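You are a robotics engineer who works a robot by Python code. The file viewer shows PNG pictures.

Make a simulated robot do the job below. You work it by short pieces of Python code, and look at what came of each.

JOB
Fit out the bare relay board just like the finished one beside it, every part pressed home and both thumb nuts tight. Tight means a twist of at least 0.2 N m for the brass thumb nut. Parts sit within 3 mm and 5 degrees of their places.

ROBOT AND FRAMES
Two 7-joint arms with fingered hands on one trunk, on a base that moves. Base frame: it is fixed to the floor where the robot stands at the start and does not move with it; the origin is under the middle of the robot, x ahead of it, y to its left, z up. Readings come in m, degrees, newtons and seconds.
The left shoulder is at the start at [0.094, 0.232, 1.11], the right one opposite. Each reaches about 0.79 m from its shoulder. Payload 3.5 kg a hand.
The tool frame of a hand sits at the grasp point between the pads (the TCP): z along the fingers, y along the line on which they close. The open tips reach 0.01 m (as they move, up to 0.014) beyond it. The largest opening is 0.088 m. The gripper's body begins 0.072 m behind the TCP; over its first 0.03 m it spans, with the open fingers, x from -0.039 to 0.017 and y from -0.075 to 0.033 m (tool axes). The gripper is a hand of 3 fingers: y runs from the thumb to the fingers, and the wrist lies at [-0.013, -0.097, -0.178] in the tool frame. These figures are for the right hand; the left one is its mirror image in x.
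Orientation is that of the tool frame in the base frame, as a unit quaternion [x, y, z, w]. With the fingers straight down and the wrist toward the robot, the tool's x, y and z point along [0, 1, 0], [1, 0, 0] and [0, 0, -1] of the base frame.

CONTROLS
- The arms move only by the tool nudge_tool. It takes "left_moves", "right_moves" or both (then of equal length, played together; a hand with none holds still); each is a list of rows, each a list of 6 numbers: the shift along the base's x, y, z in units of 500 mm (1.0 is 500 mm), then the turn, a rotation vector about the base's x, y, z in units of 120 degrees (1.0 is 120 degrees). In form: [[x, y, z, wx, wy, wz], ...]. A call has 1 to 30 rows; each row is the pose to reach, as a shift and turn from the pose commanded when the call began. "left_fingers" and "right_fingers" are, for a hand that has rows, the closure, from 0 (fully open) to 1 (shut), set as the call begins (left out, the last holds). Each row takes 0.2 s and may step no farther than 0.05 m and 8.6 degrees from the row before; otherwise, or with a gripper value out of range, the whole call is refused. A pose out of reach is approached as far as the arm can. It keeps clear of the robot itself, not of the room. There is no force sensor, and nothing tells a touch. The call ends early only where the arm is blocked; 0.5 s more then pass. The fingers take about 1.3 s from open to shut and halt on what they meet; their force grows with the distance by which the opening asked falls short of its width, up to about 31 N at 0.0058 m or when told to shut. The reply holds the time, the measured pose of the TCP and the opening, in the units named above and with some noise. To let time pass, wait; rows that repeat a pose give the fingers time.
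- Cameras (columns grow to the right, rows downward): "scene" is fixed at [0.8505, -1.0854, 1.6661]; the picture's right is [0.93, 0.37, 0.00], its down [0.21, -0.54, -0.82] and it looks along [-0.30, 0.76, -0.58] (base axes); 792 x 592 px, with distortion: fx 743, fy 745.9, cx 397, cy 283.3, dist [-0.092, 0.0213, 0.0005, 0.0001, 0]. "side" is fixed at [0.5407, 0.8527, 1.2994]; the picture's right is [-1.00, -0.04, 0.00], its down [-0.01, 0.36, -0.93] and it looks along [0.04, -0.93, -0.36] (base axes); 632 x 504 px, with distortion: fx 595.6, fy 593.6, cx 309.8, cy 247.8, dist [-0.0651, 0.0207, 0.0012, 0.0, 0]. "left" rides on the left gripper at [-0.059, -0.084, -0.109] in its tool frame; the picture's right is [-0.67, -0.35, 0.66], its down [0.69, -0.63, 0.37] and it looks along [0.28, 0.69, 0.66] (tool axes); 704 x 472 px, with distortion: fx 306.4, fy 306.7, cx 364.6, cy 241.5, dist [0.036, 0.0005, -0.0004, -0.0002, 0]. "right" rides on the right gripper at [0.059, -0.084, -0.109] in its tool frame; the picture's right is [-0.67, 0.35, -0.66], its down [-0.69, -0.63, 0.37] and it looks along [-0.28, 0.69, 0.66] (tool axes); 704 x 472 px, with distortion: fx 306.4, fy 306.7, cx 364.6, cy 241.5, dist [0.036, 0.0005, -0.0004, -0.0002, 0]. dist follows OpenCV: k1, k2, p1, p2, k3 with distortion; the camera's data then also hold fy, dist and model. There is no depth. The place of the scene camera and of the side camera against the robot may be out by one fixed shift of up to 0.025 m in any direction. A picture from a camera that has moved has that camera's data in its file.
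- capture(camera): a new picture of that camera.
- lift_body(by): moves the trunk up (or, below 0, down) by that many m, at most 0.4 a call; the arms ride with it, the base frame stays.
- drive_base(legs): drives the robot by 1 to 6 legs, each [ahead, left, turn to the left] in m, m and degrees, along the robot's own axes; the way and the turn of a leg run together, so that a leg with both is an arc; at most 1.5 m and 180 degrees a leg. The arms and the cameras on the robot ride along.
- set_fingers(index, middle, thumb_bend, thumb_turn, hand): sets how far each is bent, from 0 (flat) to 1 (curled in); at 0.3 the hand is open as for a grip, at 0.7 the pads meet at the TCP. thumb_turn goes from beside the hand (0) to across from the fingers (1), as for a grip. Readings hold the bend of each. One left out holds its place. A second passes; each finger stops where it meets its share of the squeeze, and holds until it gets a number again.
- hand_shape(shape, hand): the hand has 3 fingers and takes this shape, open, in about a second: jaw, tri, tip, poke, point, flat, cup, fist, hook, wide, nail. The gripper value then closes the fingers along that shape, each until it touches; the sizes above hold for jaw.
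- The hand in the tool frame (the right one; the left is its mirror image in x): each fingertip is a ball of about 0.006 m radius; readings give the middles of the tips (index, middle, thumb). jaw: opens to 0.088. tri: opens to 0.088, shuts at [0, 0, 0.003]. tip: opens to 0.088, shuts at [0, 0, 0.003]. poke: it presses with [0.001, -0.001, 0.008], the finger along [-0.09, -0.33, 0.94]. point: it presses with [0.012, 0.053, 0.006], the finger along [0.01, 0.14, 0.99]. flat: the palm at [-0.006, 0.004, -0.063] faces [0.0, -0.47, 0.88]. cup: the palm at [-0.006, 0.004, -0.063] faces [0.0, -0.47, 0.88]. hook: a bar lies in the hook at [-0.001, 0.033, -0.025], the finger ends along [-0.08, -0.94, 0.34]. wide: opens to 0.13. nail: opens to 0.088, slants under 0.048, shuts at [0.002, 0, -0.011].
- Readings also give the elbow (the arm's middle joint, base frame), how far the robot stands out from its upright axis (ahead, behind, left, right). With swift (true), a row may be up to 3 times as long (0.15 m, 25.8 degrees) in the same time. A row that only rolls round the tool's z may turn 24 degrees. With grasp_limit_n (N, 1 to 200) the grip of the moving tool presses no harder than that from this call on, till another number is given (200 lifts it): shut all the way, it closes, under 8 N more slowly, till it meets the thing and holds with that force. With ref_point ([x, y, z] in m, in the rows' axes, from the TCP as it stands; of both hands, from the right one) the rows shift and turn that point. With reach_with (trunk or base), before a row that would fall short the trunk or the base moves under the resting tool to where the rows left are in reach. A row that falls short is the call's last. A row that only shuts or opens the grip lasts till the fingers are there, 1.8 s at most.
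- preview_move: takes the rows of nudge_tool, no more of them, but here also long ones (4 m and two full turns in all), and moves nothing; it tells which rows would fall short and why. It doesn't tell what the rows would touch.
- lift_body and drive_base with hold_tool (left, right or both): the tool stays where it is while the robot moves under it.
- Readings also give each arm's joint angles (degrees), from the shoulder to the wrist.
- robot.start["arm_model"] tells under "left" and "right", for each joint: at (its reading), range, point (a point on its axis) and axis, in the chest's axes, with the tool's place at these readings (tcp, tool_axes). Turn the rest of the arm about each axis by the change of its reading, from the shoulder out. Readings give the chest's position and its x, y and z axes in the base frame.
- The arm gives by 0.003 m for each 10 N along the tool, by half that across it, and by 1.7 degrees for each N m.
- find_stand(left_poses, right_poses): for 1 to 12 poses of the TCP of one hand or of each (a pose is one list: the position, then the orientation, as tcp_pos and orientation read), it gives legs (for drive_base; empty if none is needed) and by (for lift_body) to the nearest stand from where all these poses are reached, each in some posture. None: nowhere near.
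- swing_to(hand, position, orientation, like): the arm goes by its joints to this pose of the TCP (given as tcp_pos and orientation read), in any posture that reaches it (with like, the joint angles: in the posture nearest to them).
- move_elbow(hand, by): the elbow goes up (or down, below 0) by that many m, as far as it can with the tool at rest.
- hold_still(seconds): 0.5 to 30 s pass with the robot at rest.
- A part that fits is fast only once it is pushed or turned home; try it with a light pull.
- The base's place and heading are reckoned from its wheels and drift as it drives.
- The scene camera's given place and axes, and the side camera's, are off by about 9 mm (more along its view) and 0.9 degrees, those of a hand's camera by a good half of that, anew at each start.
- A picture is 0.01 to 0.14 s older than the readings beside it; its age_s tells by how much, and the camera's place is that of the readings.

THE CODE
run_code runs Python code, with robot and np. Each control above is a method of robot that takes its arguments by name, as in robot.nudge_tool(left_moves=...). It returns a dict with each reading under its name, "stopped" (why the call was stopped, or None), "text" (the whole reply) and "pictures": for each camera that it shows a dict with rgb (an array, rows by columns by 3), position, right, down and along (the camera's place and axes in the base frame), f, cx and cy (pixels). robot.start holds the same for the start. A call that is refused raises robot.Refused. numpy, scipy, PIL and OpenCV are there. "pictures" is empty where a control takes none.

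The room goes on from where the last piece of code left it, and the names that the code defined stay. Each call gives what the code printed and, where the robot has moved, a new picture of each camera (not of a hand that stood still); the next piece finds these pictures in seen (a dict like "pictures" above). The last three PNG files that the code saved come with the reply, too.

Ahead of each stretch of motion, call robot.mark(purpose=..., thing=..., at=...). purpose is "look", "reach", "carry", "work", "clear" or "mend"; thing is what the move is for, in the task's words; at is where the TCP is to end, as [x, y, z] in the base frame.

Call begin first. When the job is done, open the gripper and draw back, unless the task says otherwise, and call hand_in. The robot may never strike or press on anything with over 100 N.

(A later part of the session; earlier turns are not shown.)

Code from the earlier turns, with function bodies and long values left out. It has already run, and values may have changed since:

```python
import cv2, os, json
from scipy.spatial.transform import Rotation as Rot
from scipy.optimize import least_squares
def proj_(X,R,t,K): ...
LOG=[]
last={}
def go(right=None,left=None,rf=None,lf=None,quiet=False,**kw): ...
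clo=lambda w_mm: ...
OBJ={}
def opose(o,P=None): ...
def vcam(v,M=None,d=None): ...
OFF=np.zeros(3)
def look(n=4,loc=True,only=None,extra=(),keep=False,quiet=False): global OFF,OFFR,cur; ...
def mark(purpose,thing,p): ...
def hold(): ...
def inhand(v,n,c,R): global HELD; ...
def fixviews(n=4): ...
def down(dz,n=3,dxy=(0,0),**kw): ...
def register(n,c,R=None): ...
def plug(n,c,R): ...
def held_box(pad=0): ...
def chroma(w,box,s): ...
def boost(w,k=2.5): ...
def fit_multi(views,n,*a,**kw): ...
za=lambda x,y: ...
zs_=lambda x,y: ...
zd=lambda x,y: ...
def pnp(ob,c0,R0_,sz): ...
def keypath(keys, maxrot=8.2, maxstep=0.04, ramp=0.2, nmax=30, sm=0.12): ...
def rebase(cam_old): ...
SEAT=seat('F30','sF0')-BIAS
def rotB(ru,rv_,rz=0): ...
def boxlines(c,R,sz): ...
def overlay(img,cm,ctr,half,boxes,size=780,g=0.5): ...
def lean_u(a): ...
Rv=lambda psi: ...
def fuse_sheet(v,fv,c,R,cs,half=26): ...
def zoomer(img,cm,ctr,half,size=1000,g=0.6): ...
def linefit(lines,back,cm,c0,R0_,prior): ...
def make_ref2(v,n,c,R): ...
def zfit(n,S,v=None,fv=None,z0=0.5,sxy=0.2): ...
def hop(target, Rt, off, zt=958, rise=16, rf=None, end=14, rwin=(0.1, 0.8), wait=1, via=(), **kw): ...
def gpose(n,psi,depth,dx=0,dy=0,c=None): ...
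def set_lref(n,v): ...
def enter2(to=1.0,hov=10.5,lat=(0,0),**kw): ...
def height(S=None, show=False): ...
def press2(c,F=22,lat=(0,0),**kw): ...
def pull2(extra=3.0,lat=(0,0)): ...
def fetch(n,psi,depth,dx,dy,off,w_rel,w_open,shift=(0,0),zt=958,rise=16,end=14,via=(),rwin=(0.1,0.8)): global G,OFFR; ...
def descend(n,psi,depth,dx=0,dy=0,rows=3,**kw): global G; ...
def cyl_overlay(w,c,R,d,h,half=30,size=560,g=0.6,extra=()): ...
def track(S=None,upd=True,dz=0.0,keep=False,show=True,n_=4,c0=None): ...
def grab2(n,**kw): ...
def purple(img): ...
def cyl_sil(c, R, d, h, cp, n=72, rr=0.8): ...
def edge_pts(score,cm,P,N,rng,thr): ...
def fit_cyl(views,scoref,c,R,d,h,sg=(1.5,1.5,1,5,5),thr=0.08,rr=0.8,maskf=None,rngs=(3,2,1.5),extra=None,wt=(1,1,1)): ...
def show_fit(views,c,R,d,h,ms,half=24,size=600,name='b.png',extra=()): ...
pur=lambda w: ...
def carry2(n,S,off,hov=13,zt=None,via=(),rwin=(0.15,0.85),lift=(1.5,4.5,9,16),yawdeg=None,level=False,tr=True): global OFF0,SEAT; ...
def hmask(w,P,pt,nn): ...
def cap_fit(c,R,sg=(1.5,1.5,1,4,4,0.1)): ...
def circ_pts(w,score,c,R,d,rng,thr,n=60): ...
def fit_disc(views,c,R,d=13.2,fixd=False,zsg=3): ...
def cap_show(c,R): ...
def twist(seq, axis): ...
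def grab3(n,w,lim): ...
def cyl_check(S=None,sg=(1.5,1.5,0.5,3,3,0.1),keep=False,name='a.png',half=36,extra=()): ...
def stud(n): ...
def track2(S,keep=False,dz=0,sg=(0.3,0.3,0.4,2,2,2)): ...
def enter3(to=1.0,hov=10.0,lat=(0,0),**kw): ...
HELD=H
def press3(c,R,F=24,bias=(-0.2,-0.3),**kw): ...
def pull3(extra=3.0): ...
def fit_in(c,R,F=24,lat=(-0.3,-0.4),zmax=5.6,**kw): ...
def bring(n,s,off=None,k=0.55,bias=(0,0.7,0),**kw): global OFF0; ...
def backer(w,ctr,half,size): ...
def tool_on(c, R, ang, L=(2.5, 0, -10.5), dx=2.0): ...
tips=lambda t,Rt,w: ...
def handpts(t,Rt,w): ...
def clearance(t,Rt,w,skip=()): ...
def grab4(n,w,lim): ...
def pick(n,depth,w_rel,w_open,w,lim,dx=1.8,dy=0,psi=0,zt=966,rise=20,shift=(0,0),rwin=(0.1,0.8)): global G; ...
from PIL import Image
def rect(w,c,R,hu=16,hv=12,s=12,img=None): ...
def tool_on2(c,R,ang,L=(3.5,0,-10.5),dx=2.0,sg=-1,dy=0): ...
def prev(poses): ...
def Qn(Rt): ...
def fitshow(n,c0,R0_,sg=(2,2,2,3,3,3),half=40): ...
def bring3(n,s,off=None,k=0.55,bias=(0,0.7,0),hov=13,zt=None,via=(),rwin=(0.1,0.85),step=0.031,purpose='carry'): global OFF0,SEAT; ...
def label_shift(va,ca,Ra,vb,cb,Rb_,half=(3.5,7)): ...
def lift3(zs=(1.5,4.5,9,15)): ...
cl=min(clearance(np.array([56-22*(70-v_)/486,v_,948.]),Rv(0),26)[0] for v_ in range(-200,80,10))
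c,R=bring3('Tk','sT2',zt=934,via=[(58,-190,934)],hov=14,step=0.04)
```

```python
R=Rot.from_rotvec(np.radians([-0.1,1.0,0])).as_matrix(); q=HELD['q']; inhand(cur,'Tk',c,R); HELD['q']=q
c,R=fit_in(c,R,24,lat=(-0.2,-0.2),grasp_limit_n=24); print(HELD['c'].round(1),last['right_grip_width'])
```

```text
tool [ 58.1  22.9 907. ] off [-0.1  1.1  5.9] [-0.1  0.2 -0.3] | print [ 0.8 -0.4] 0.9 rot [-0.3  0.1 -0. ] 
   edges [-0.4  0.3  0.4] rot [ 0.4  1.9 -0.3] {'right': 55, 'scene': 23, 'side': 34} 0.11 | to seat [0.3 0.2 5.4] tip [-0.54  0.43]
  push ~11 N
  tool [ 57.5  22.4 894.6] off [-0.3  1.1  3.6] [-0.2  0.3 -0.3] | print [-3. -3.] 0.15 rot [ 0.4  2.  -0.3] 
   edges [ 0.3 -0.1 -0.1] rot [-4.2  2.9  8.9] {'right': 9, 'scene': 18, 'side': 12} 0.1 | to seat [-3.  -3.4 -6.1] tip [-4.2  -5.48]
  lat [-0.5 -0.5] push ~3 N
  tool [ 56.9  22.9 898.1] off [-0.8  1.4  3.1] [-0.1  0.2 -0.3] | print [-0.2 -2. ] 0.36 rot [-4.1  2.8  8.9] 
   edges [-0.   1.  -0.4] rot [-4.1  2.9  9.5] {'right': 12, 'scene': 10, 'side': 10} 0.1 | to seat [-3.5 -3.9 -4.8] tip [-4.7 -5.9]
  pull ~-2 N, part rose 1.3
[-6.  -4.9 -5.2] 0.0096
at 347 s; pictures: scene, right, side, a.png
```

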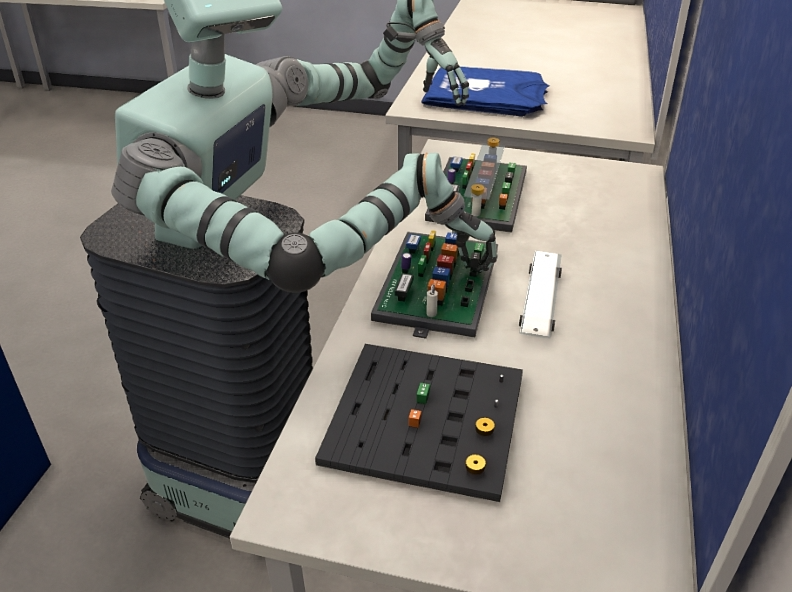

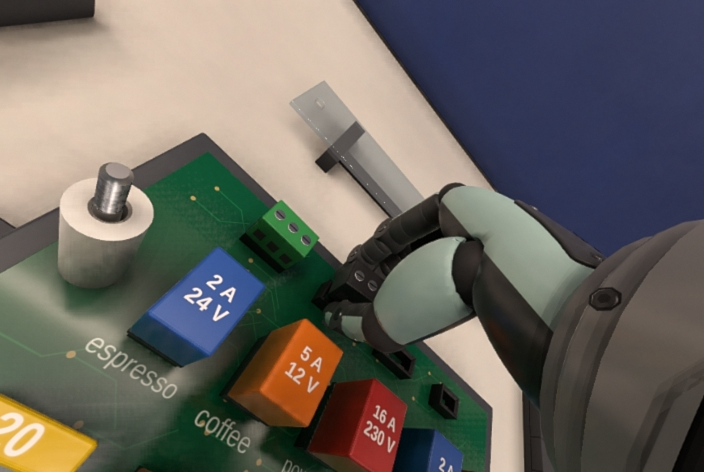

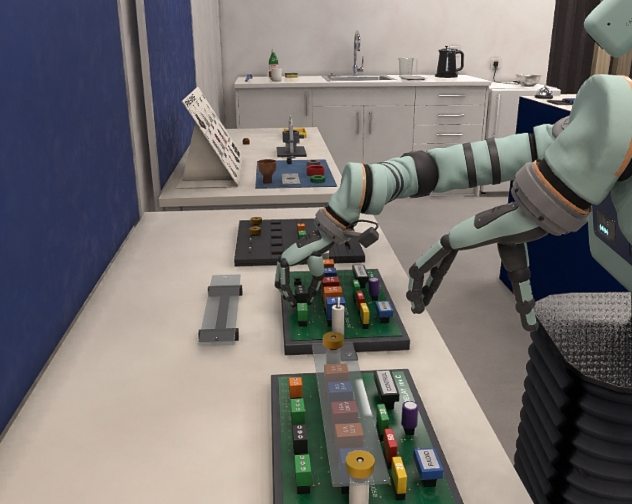

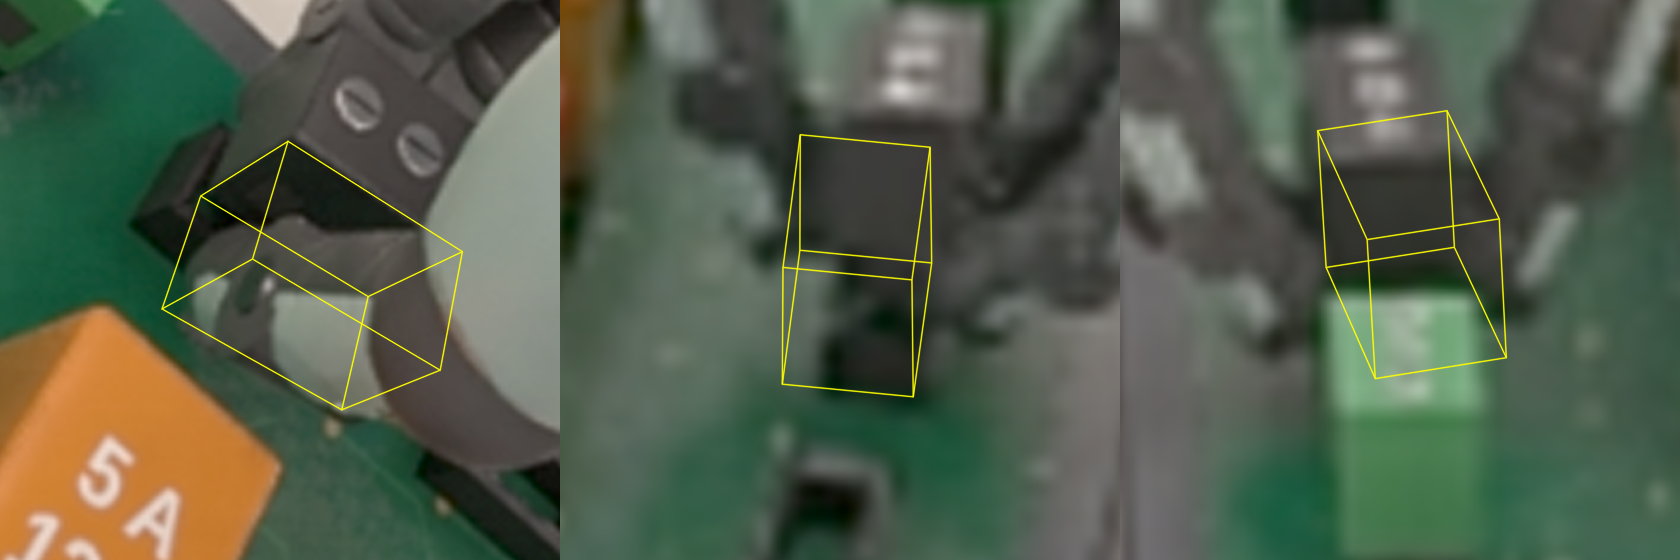

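```python
S=SEAT; print(np.round(np.array(last['right_fingertips'])*1000,1).tolist(), [l['r']['right_grip_width'] for l in LOG[-4:]])
for l in LOG[-3:]: print(np.round(np.array(l['r']['right_fingertips'])*1000,1).tolist())
c0=S+[0.5,0,5.5]; R0_=np.eye(3); inhand(cur,'Tk',c0,R0_)
c,R=track2(S,sg=(1.5,1.5,1.5,3,3,3))
```

```text
[[4.9, 8.8, 4.3], [-8.9, 9.1, 3.4], [0.2, -11.8, 2.4]] [0.0103, 0.01, 0.0096, 0.0096]
[[4.8, 10.4, 2.8], [-9.5, 10.1, 3.0], [0.1, -14.7, 3.5]]
[[4.9, 8.8, 4.3], [-8.9, 9.1, 3.4], [0.6, -12.9, 1.8]]
[[4.9, 8.8, 4.3], [-8.9, 9.1, 3.4], [0.2, -11.8, 2.4]]
  tool [ 56.9  22.9 898.1] off [-0.8  1.4  3.1] [-0.1  0.2 -0.3] | print [1.7 1.6] 0.57 rot [-0.  0. -0.] 
   edges [-0.7 -0.5 -0.4] rot [-0.4  1.9 -3.3] {'right': 16, 'scene': 22, 'side': 21} 0.18 | to seat [1.5 1.1 5.1] tip [0.63 0.97]
at 347 s; pictures: a.png
```

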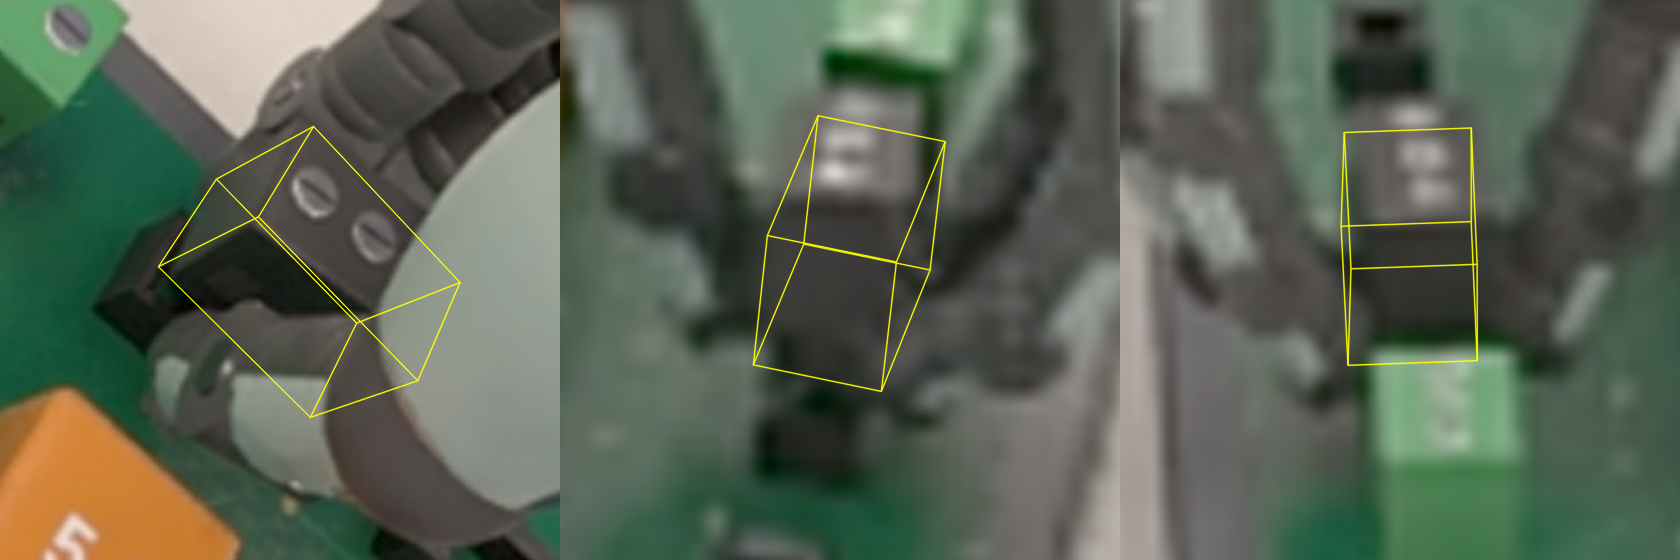

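```python
for st in([-0.5,0.5,8.5],[-1,0,9.5]):
    inhand(cur,'Tk',S+st,np.eye(3)); c,R=track2(S,sg=(1.5,1.5,1.5,3,3,3)); print(HELD['c'].round(1))
```

```text
tool [ 56.9  22.9 898.1] off [-0.8  1.4  3.1] [-0.1  0.2 -0.3] | print [0.1 2.6] 0.61 rot [ 0. -0.  0.] 
   edges [0.3 1.3 0.4] rot [-6.1 -0.6  4.4] {'right': 16, 'scene': 24, 'side': 38} 0.13 | to seat [-0.1  4.4  8.9] tip [0.34 1.51]
[  2.3  -1.4 -18.7]
  tool [ 56.9  22.9 898.1] off [-0.8  1.4  3.1] [-0.1  0.2 -0.3] | print [-0.1  3. ] 0.51 rot [-0.  0. -0.] 
   edges [ 0.9  0.1 -0.3] rot [-0.2  1.2  2.6] {'right': 12, 'scene': 28, 'side': 41} 0.15 | to seat [-0.2  3.1  9.2] tip [-0.79  2.96]
[  1.   -1.5 -19.1]
at 347 s; pictures: a.png
```

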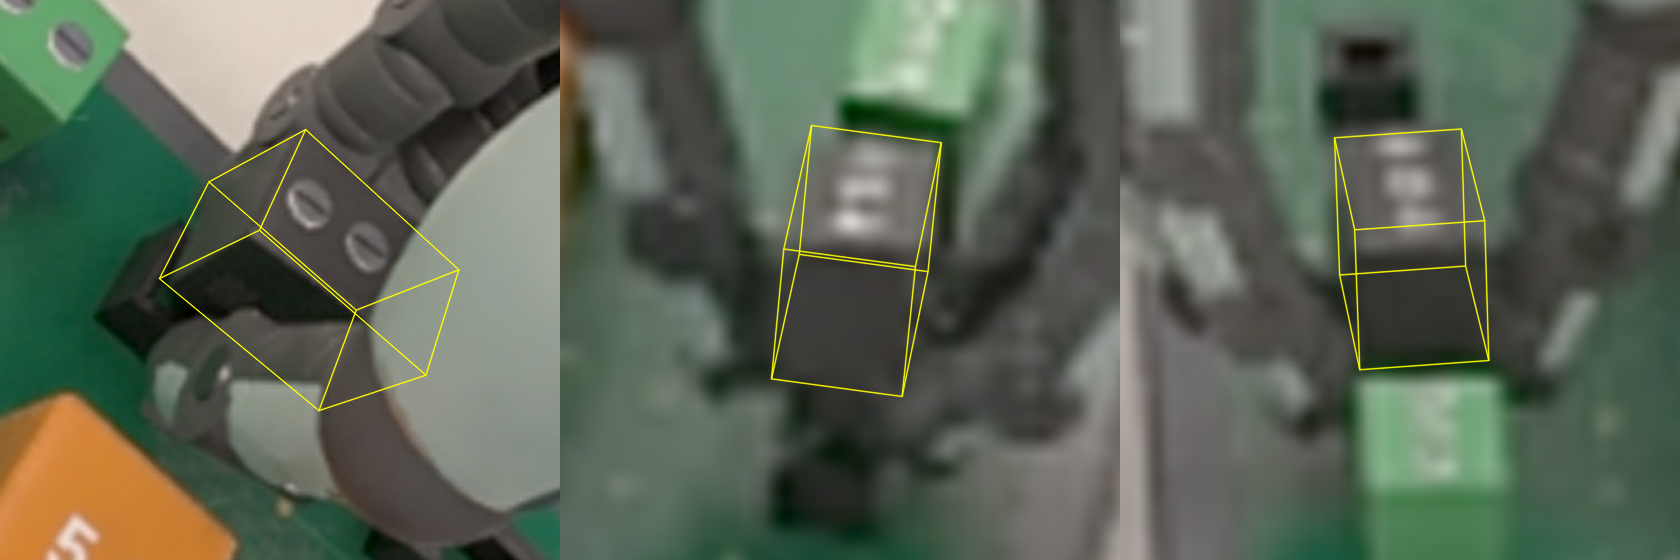

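```python
v=cur; fv=fixviews(16); ctr=S+[0,1,0]
ims=[zoomer(w['rgb'],vcam(w),ctr,26,800,0.55)[0] for w in [v]+fv]
Image.fromarray(np.hstack(ims)).save('a.png')
bk=[backer(w,ctr,26,800) for w in [v]+fv]
```

```text
at 347 s; pictures: none, as the robot has not moved
```

View a.png

```text
The path a.png is not an absolute path, it should start with `/`. Maybe you meant /a.png?
```

```python
Image.fromarray(np.hstack([cv2.resize(i,(660,660),interpolation=cv2.INTER_AREA) for i in ims])).save('b.png')
Image.fromarray(ims[0]).save('c.png')
bk=[backer(w,ctr,26,660) for w in [v]+fv]
```

```text
at 347 s; pictures: b.png, c.png
```

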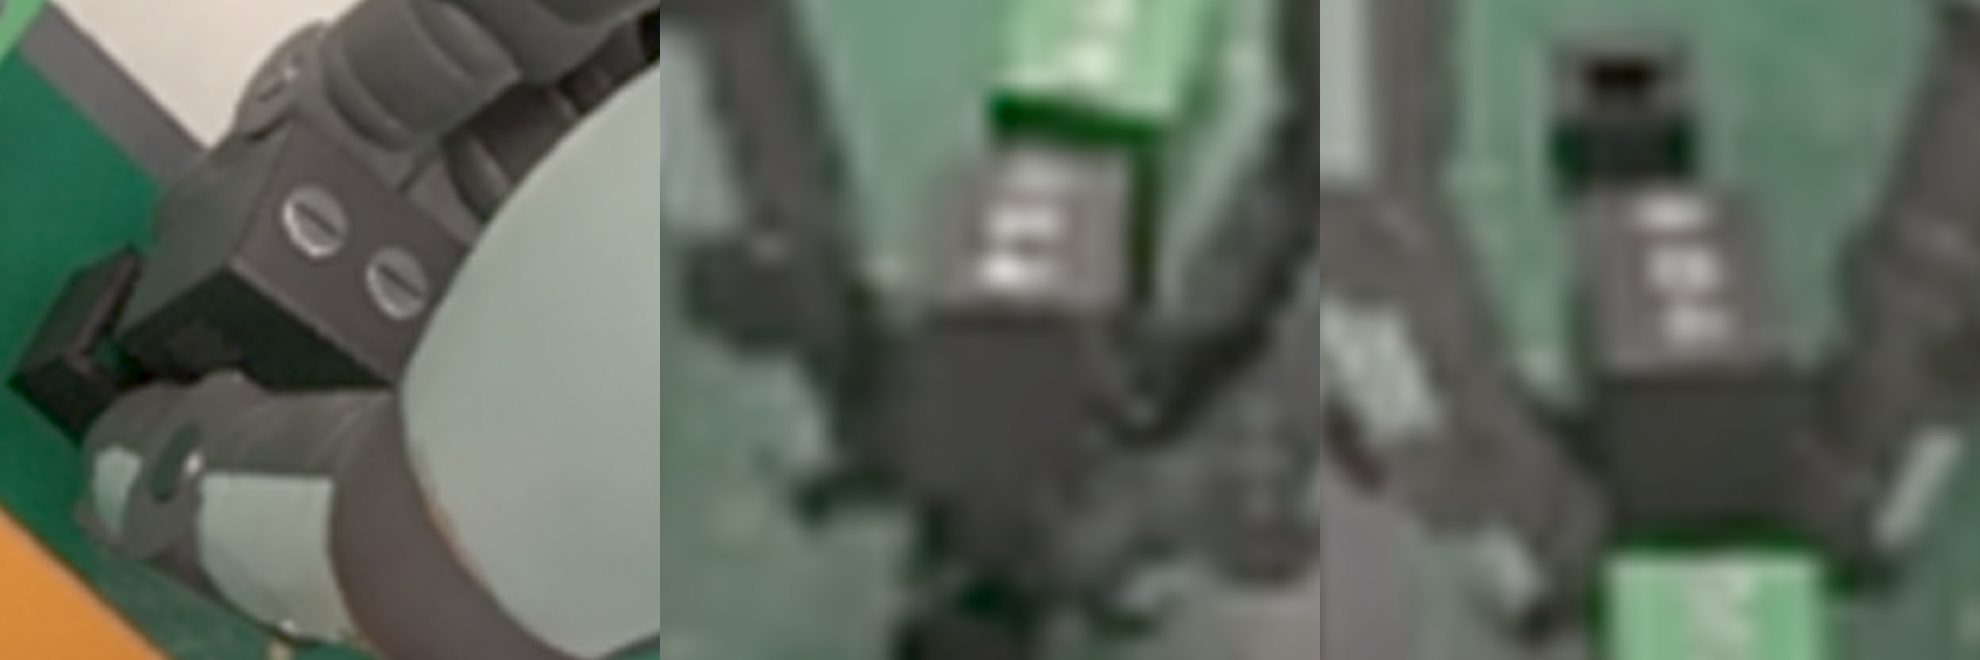

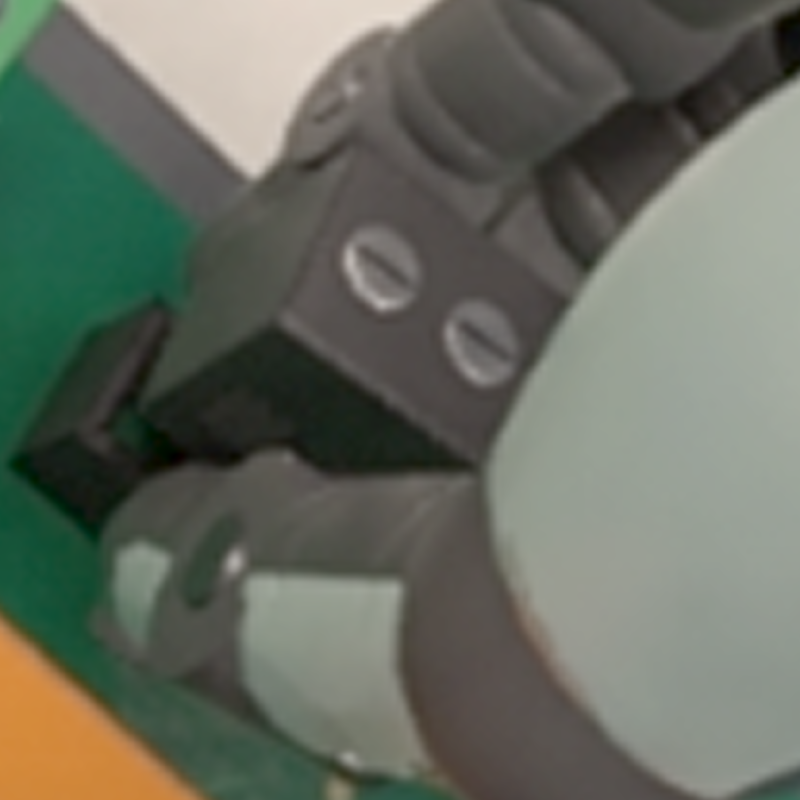

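```python
szT=opose(OBJ['Tk'])[2]; a,b,h=szT[0]/2,szT[1]/2,szT[2]
obs=[(0,(-a,b,0),(232,267),1),(0,(a,b,0),(297,120),.7),(0,(-a,b,-h),(117,338),1),(0,(0,8,.3),(314,221),1),(0,(0,0,.3),(397,284),1),
(1,(0,8,.3),(377,172),2),(1,(0,0,.3),(362,222),2),(1,(0,-8,.3),(345,270),2),(2,(0,-8,.3),(352,212),2),(2,(0,0,.3),(363,267),2),(2,(0,8,.3),(375,322),2),(2,(a,b,0),(282,368),1),(2,(-a,b,0),(465,360),1)]
vs=[v]+fv
def f(x):
    R=Rot.from_rotvec(np.radians(x[3:])).as_matrix()
    return np.concatenate([(proj_(S+x[:3]+R@np.array(L,float),*vcam(vs[i]))[0]-bk[i](p))*w for i,L,p,w in obs])
r=least_squares(f,[0,3,9,-8,0,0]); print(r.x.round(1),np.abs(r.fun).max().round(2))
c=S+r.x[:3]; R=Rot.from_rotvec(np.radians(r.x[3:])).as_matrix(); inhand(v,'Tk',c,R); print('plug',(plug('Tk',c,R)-[*S[:2],0]).round(1),HELD['c'].round(1))
Image.fromarray(np.hstack([overlay(w['rgb'],vcam(w),ctr,26,[(c,R,szT,(255,255,0)),(*opose(OBJ['sT2']),(0,255,255))],size=640,g=0.55)[1] for w in vs])).save('a.png')
```

```text
[-0.1  3.2  9.2 -7.4 -2.4  2.9] 0.87
plug [  1.1  -0.2 890.4] [  1.1  -1.4 -19.1]
at 347 s; pictures: a.png
```

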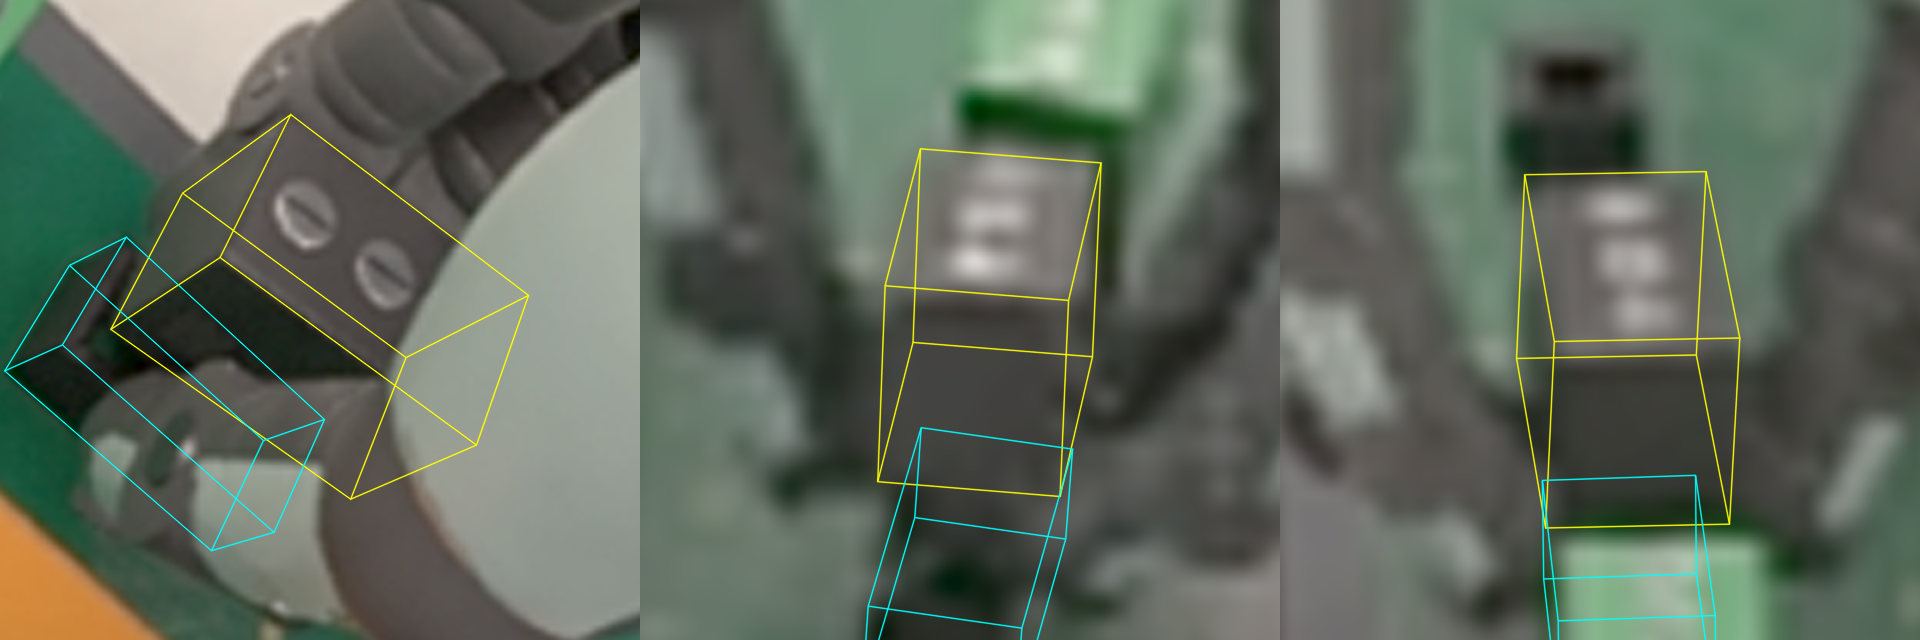

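```python
mark('mend','black terminal block',cur['t']+[-0.5,0,-3.2])
down(3.2,3,dxy=(-0.5,-0.2))
def zoom3(ctr,half=26,boxes=(),size=660):
    global vs,bk
    v=look(quiet=True,extra=[held_box()]); vs=[v]+fixviews(12); bk=[backer(w,ctr,half,size) for w in vs]
    Image.fromarray(np.hstack([overlay(w['rgb'],vcam(w),ctr,half,list(boxes),size=size,g=0.55)[1] for w in vs])).save('a.png'); print('tool',v['t'].round(1),'off',OFF.round(1))
zoom3(ctr,boxes=[(S+[0,0,5],np.eye(3),szT,(255,255,0))]); print(np.round(np.array(last['right_fingertips'])*1000,1).tolist())
```

```text
t=348.4 stop None cmdB [ 57.2  21.3 891.8] err [-0.4  2.2  3.4] rot [ 0.01  0.18 -0.18] w 0.0056
tool [ 57.4  22.6 896.7] off [0.2 1.2 4.9]
[[5.2, 7.6, 2.5], [-8.6, 8.2, 4.4], [0.2, -12.2, 2.5]]
at 348 s; pictures: scene, right, side, a.png
```

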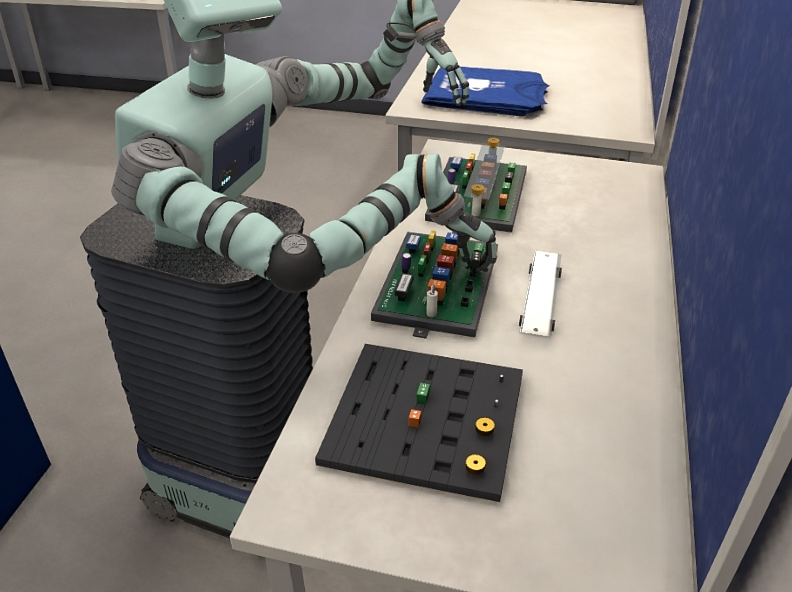

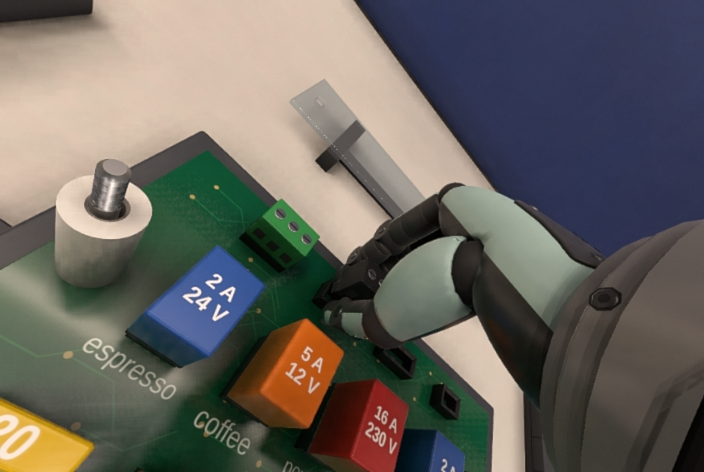

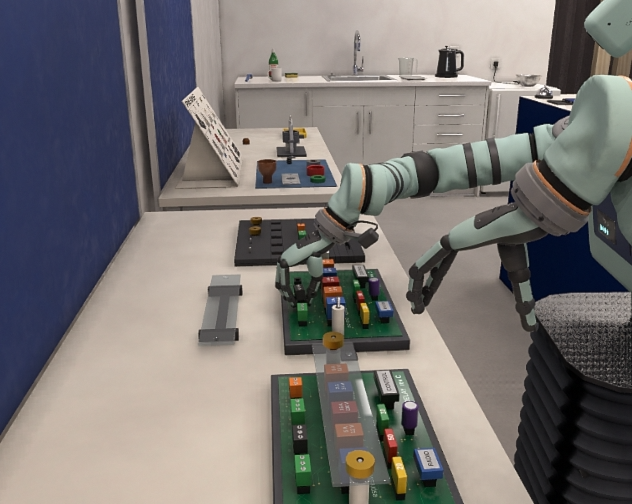

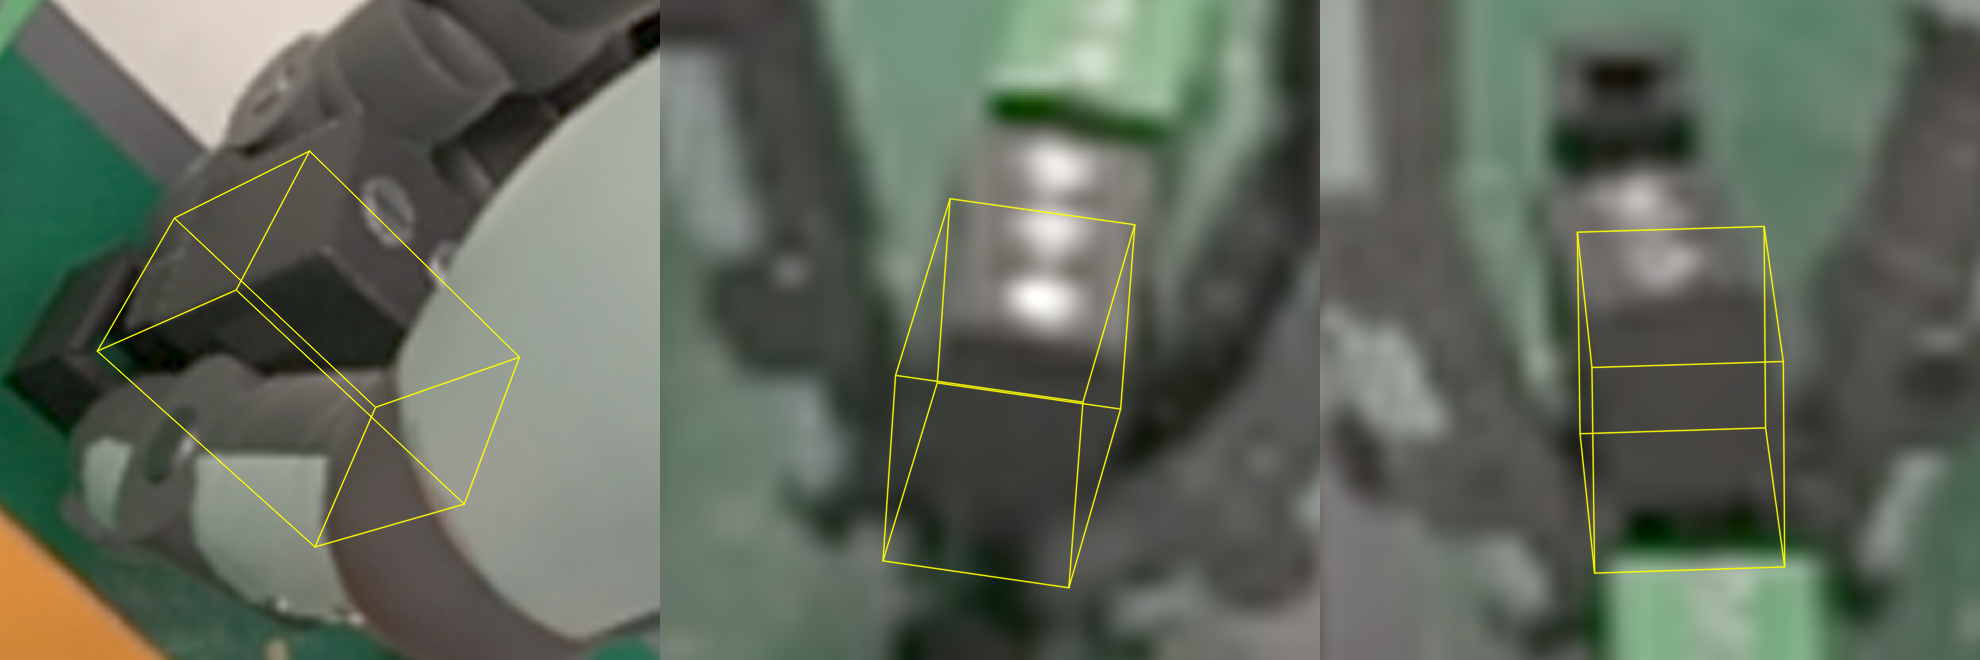

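```python
obs=[(0,(-a,b,0),(322,250),1),(0,(a,b,0),(357,103),.7),(0,(-a,b,-h),(127,328),1),(0,(0,8,.6),(388,210),1),
(1,(0,8,.6),(398,168),2),(1,(0,0,.6),(392,228),2),(1,(0,-8,.6),(380,298),2),(1,(-a,-b,0),(285,330),1.5),(1,(a,-b,0),(470,352),1.5),(2,(0,8,.6),(348,258),2),(2,(a,b,0),(265,310),1.5),(2,(-a,b,0),(440,290),1.5)]
def pfit(x0):
    global c,R
    r=least_squares(f,x0); print(r.x.round(1),r.fun.round(1))
    c=S+r.x[:3]; R=Rot.from_rotvec(np.radians(r.x[3:])).as_matrix(); inhand(vs[0],'Tk',c,R); print('plug end',(c-R[:,2]*25.7-[*S[:2],0]).round(1),HELD['c'].round(1))
    Image.fromarray(np.hstack([overlay(w['rgb'],vcam(w),ctr,26,[(c,R,szT,(255,255,0)),(c-R[:,2]*h,R,[7,20,8.1],(255,0,255)),(*opose(OBJ['sT2']),(0,255,255))],size=660,g=0.55)[1] for w in vs])).save('a.png')
pfit([0,-2,10,10,0,0])
```

```text
[ 2.1  0.7 10.5  6.9  8.7  5.9] [-0.8 -0.1 -0.5  0.3  1.6 -0.5 -1.3  0.  -0.1 -0.2 -0.2  0.4  0.1  0.3 -0.2 -0.2 -0.1  0.8 -0.3 -0.  -0.3 -0.5  0.6 -2. ]
plug end [ -2.    3.5 893.3] [ -1.1   0.3 -21.7]
at 348 s; pictures: a.png
```

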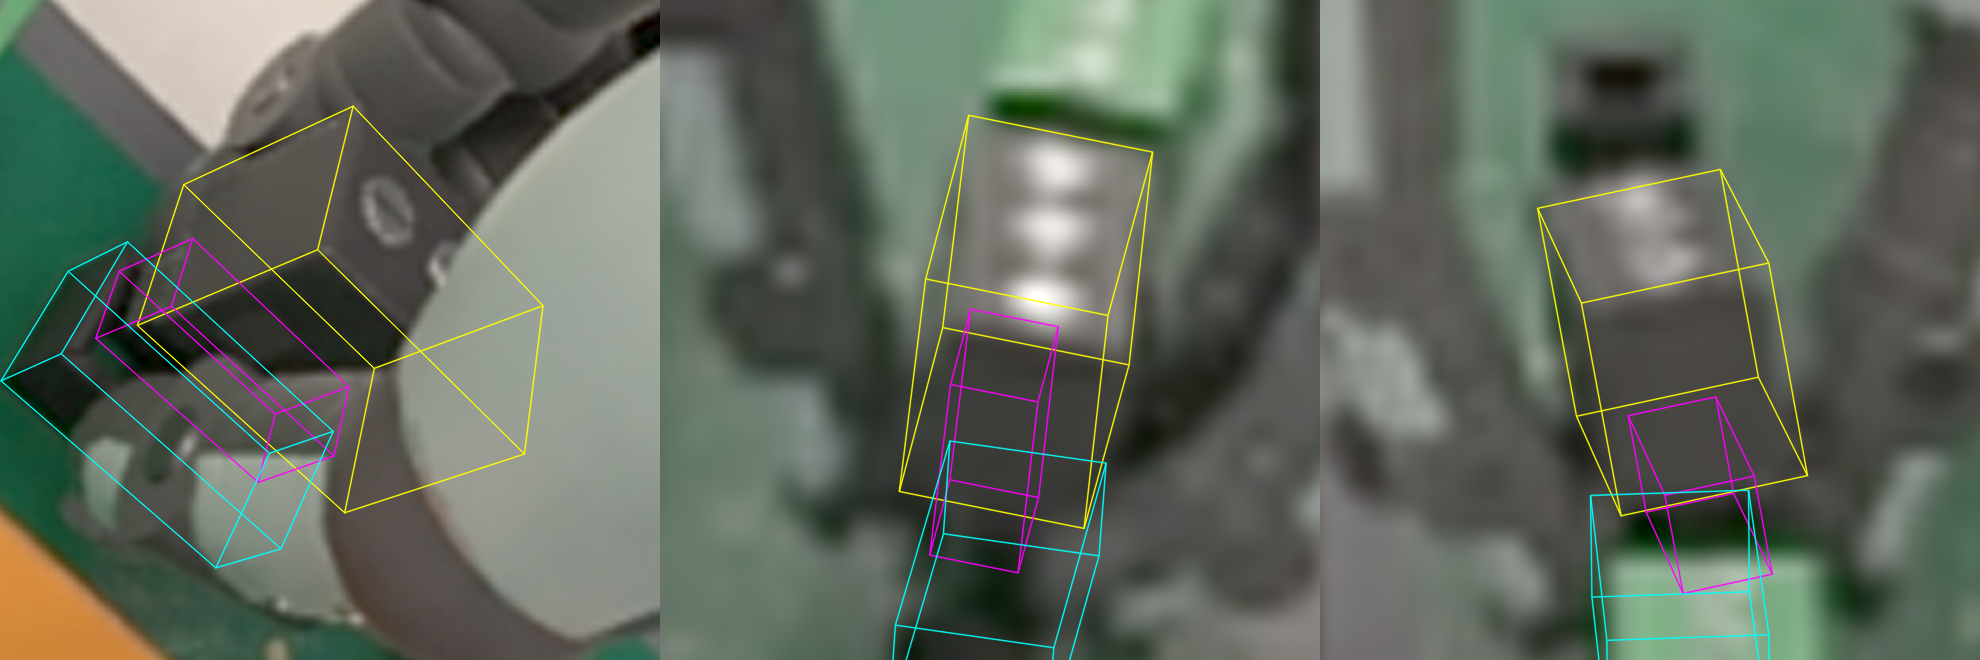

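```python
mark('mend','black terminal block',cur['t']+[0.5,-2.2,0])
down(-1.2,3,dxy=(0.3,-2.2))
go(right=hold(),rf=clo(12.7))
zoom3(ctr,boxes=[(S+[0,0,5],np.eye(3),szT,(255,255,0))]); print(np.round(np.array(last['right_fingertips'])*1000,1).tolist())
```

```text
t=349.3 stop None cmdB [ 57.5  19.1 893. ] err [-0.7  2.7  3.4] rot [ 0.01  0.18 -0.18] w 0.0052
t=350.4 stop None cmdB [ 57.5  19.1 893. ] err [-1.4  0.5  1.8] rot [ 0.02  0.34 -0.18] w 0.0109
tool [ 57.2  20.1 896. ] off [-0.4  1.   3.1]
[[4.3, 11.7, 3.5], [-9.0, 12.6, 3.6], [0.7, -12.5, 2.2]]
at 350 s; pictures: scene, right, side, a.png
```

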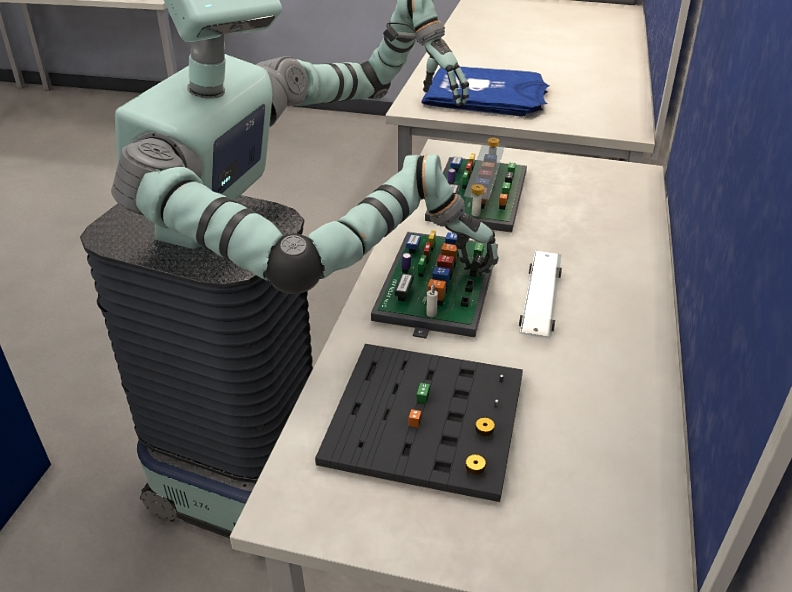

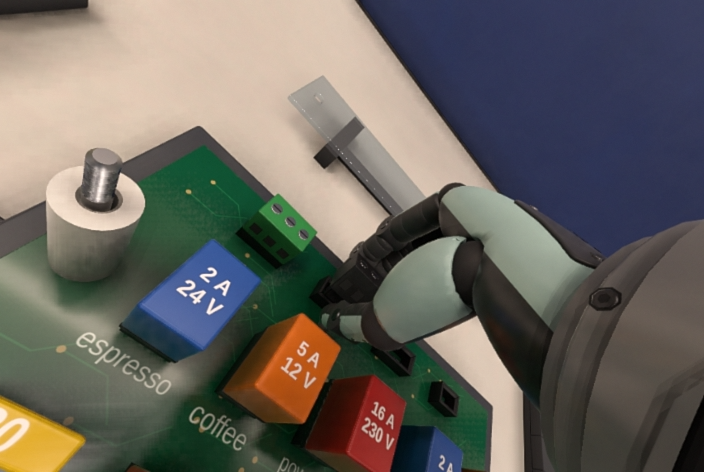

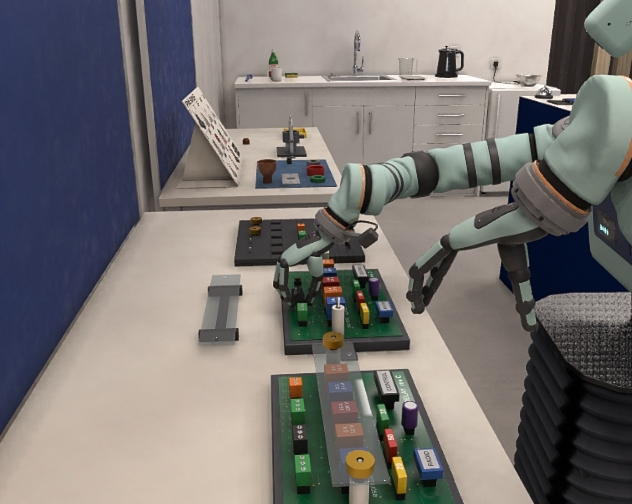

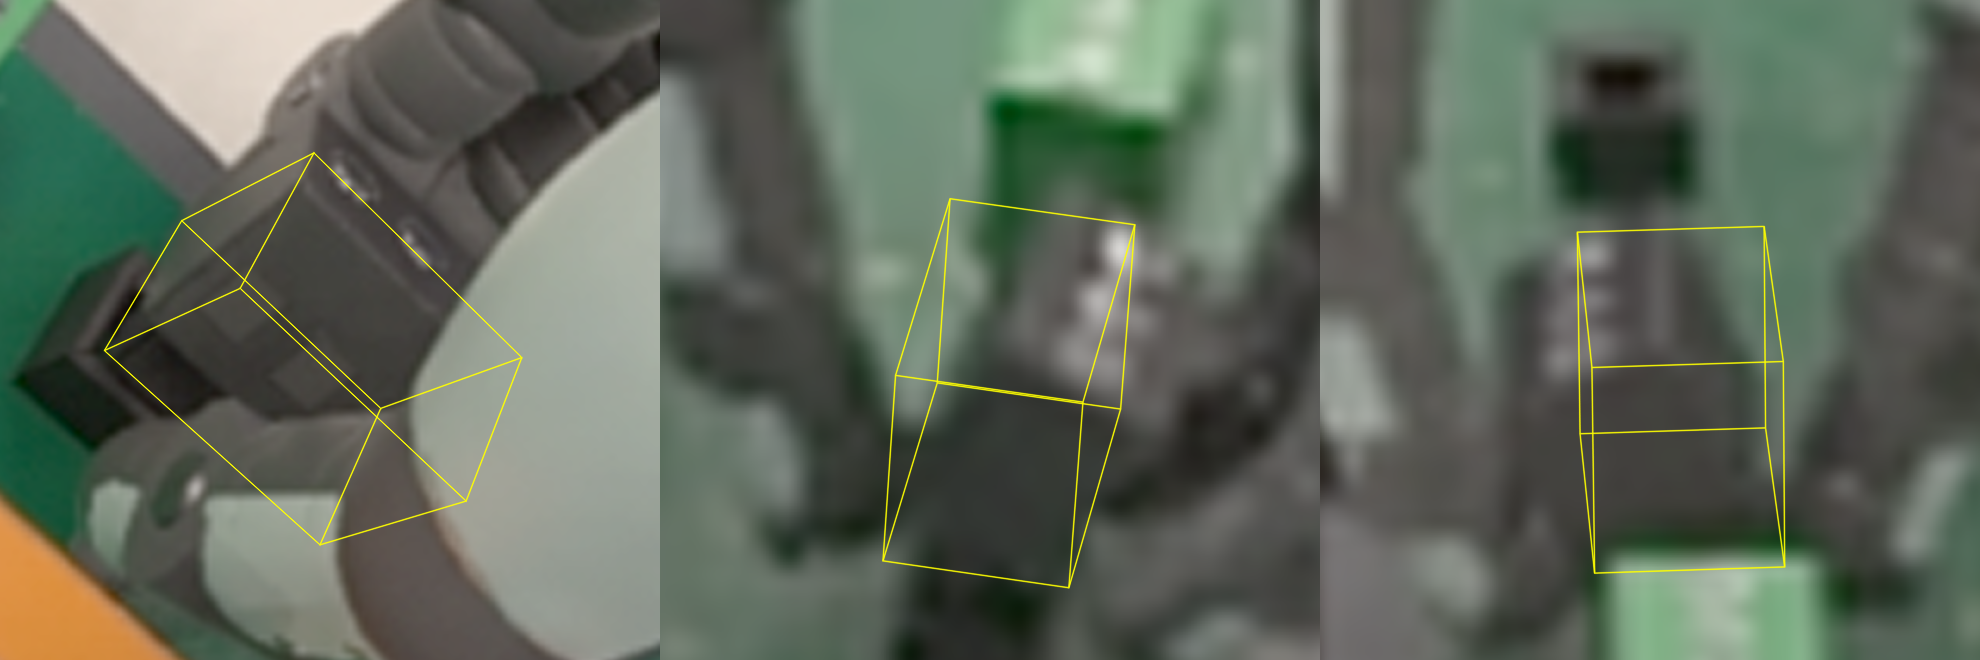

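```python
obs=[(0,(-a,b,0),(303,201),1),(0,(-a,b,-h),(137,305),1),(0,(0,8,.6),(352,172),1),(0,(0,0,.6),(418,240),1),
(1,(0,8,.6),(458,248),2),(1,(0,0,.6),(438,303),2),(1,(0,-8,.6),(425,360),2),(2,(0,-8,.6),(265,255),2),(2,(0,0,.6),(255,305),2),(2,(0,8,.6),(245,358),2),(2,(-a,b,0),(342,340),1)]
pfit([6,0,6,0,25,0])
Image.fromarray(zoomer(vs[0]['rgb'],vcam(vs[0]),ctr-[0,0,8],22,900,0.45)[0]).save('b.png')
```

```text
[ 7.5  0.6  4.7  1.1 19.9 -1.3] [-1.  -1.4 -0.8  0.3  0.3  1.   0.2  1.1  1.4  0.   1.5  0.2  1.   0.3 -0.8  0.2  0.3 -0.6  1.5 -1.7  0.6 -0. ]
plug end [ -1.2   1.2 888.5] [  1.3   5.9 -16.6]
at 350 s; pictures: a.png, b.png
```

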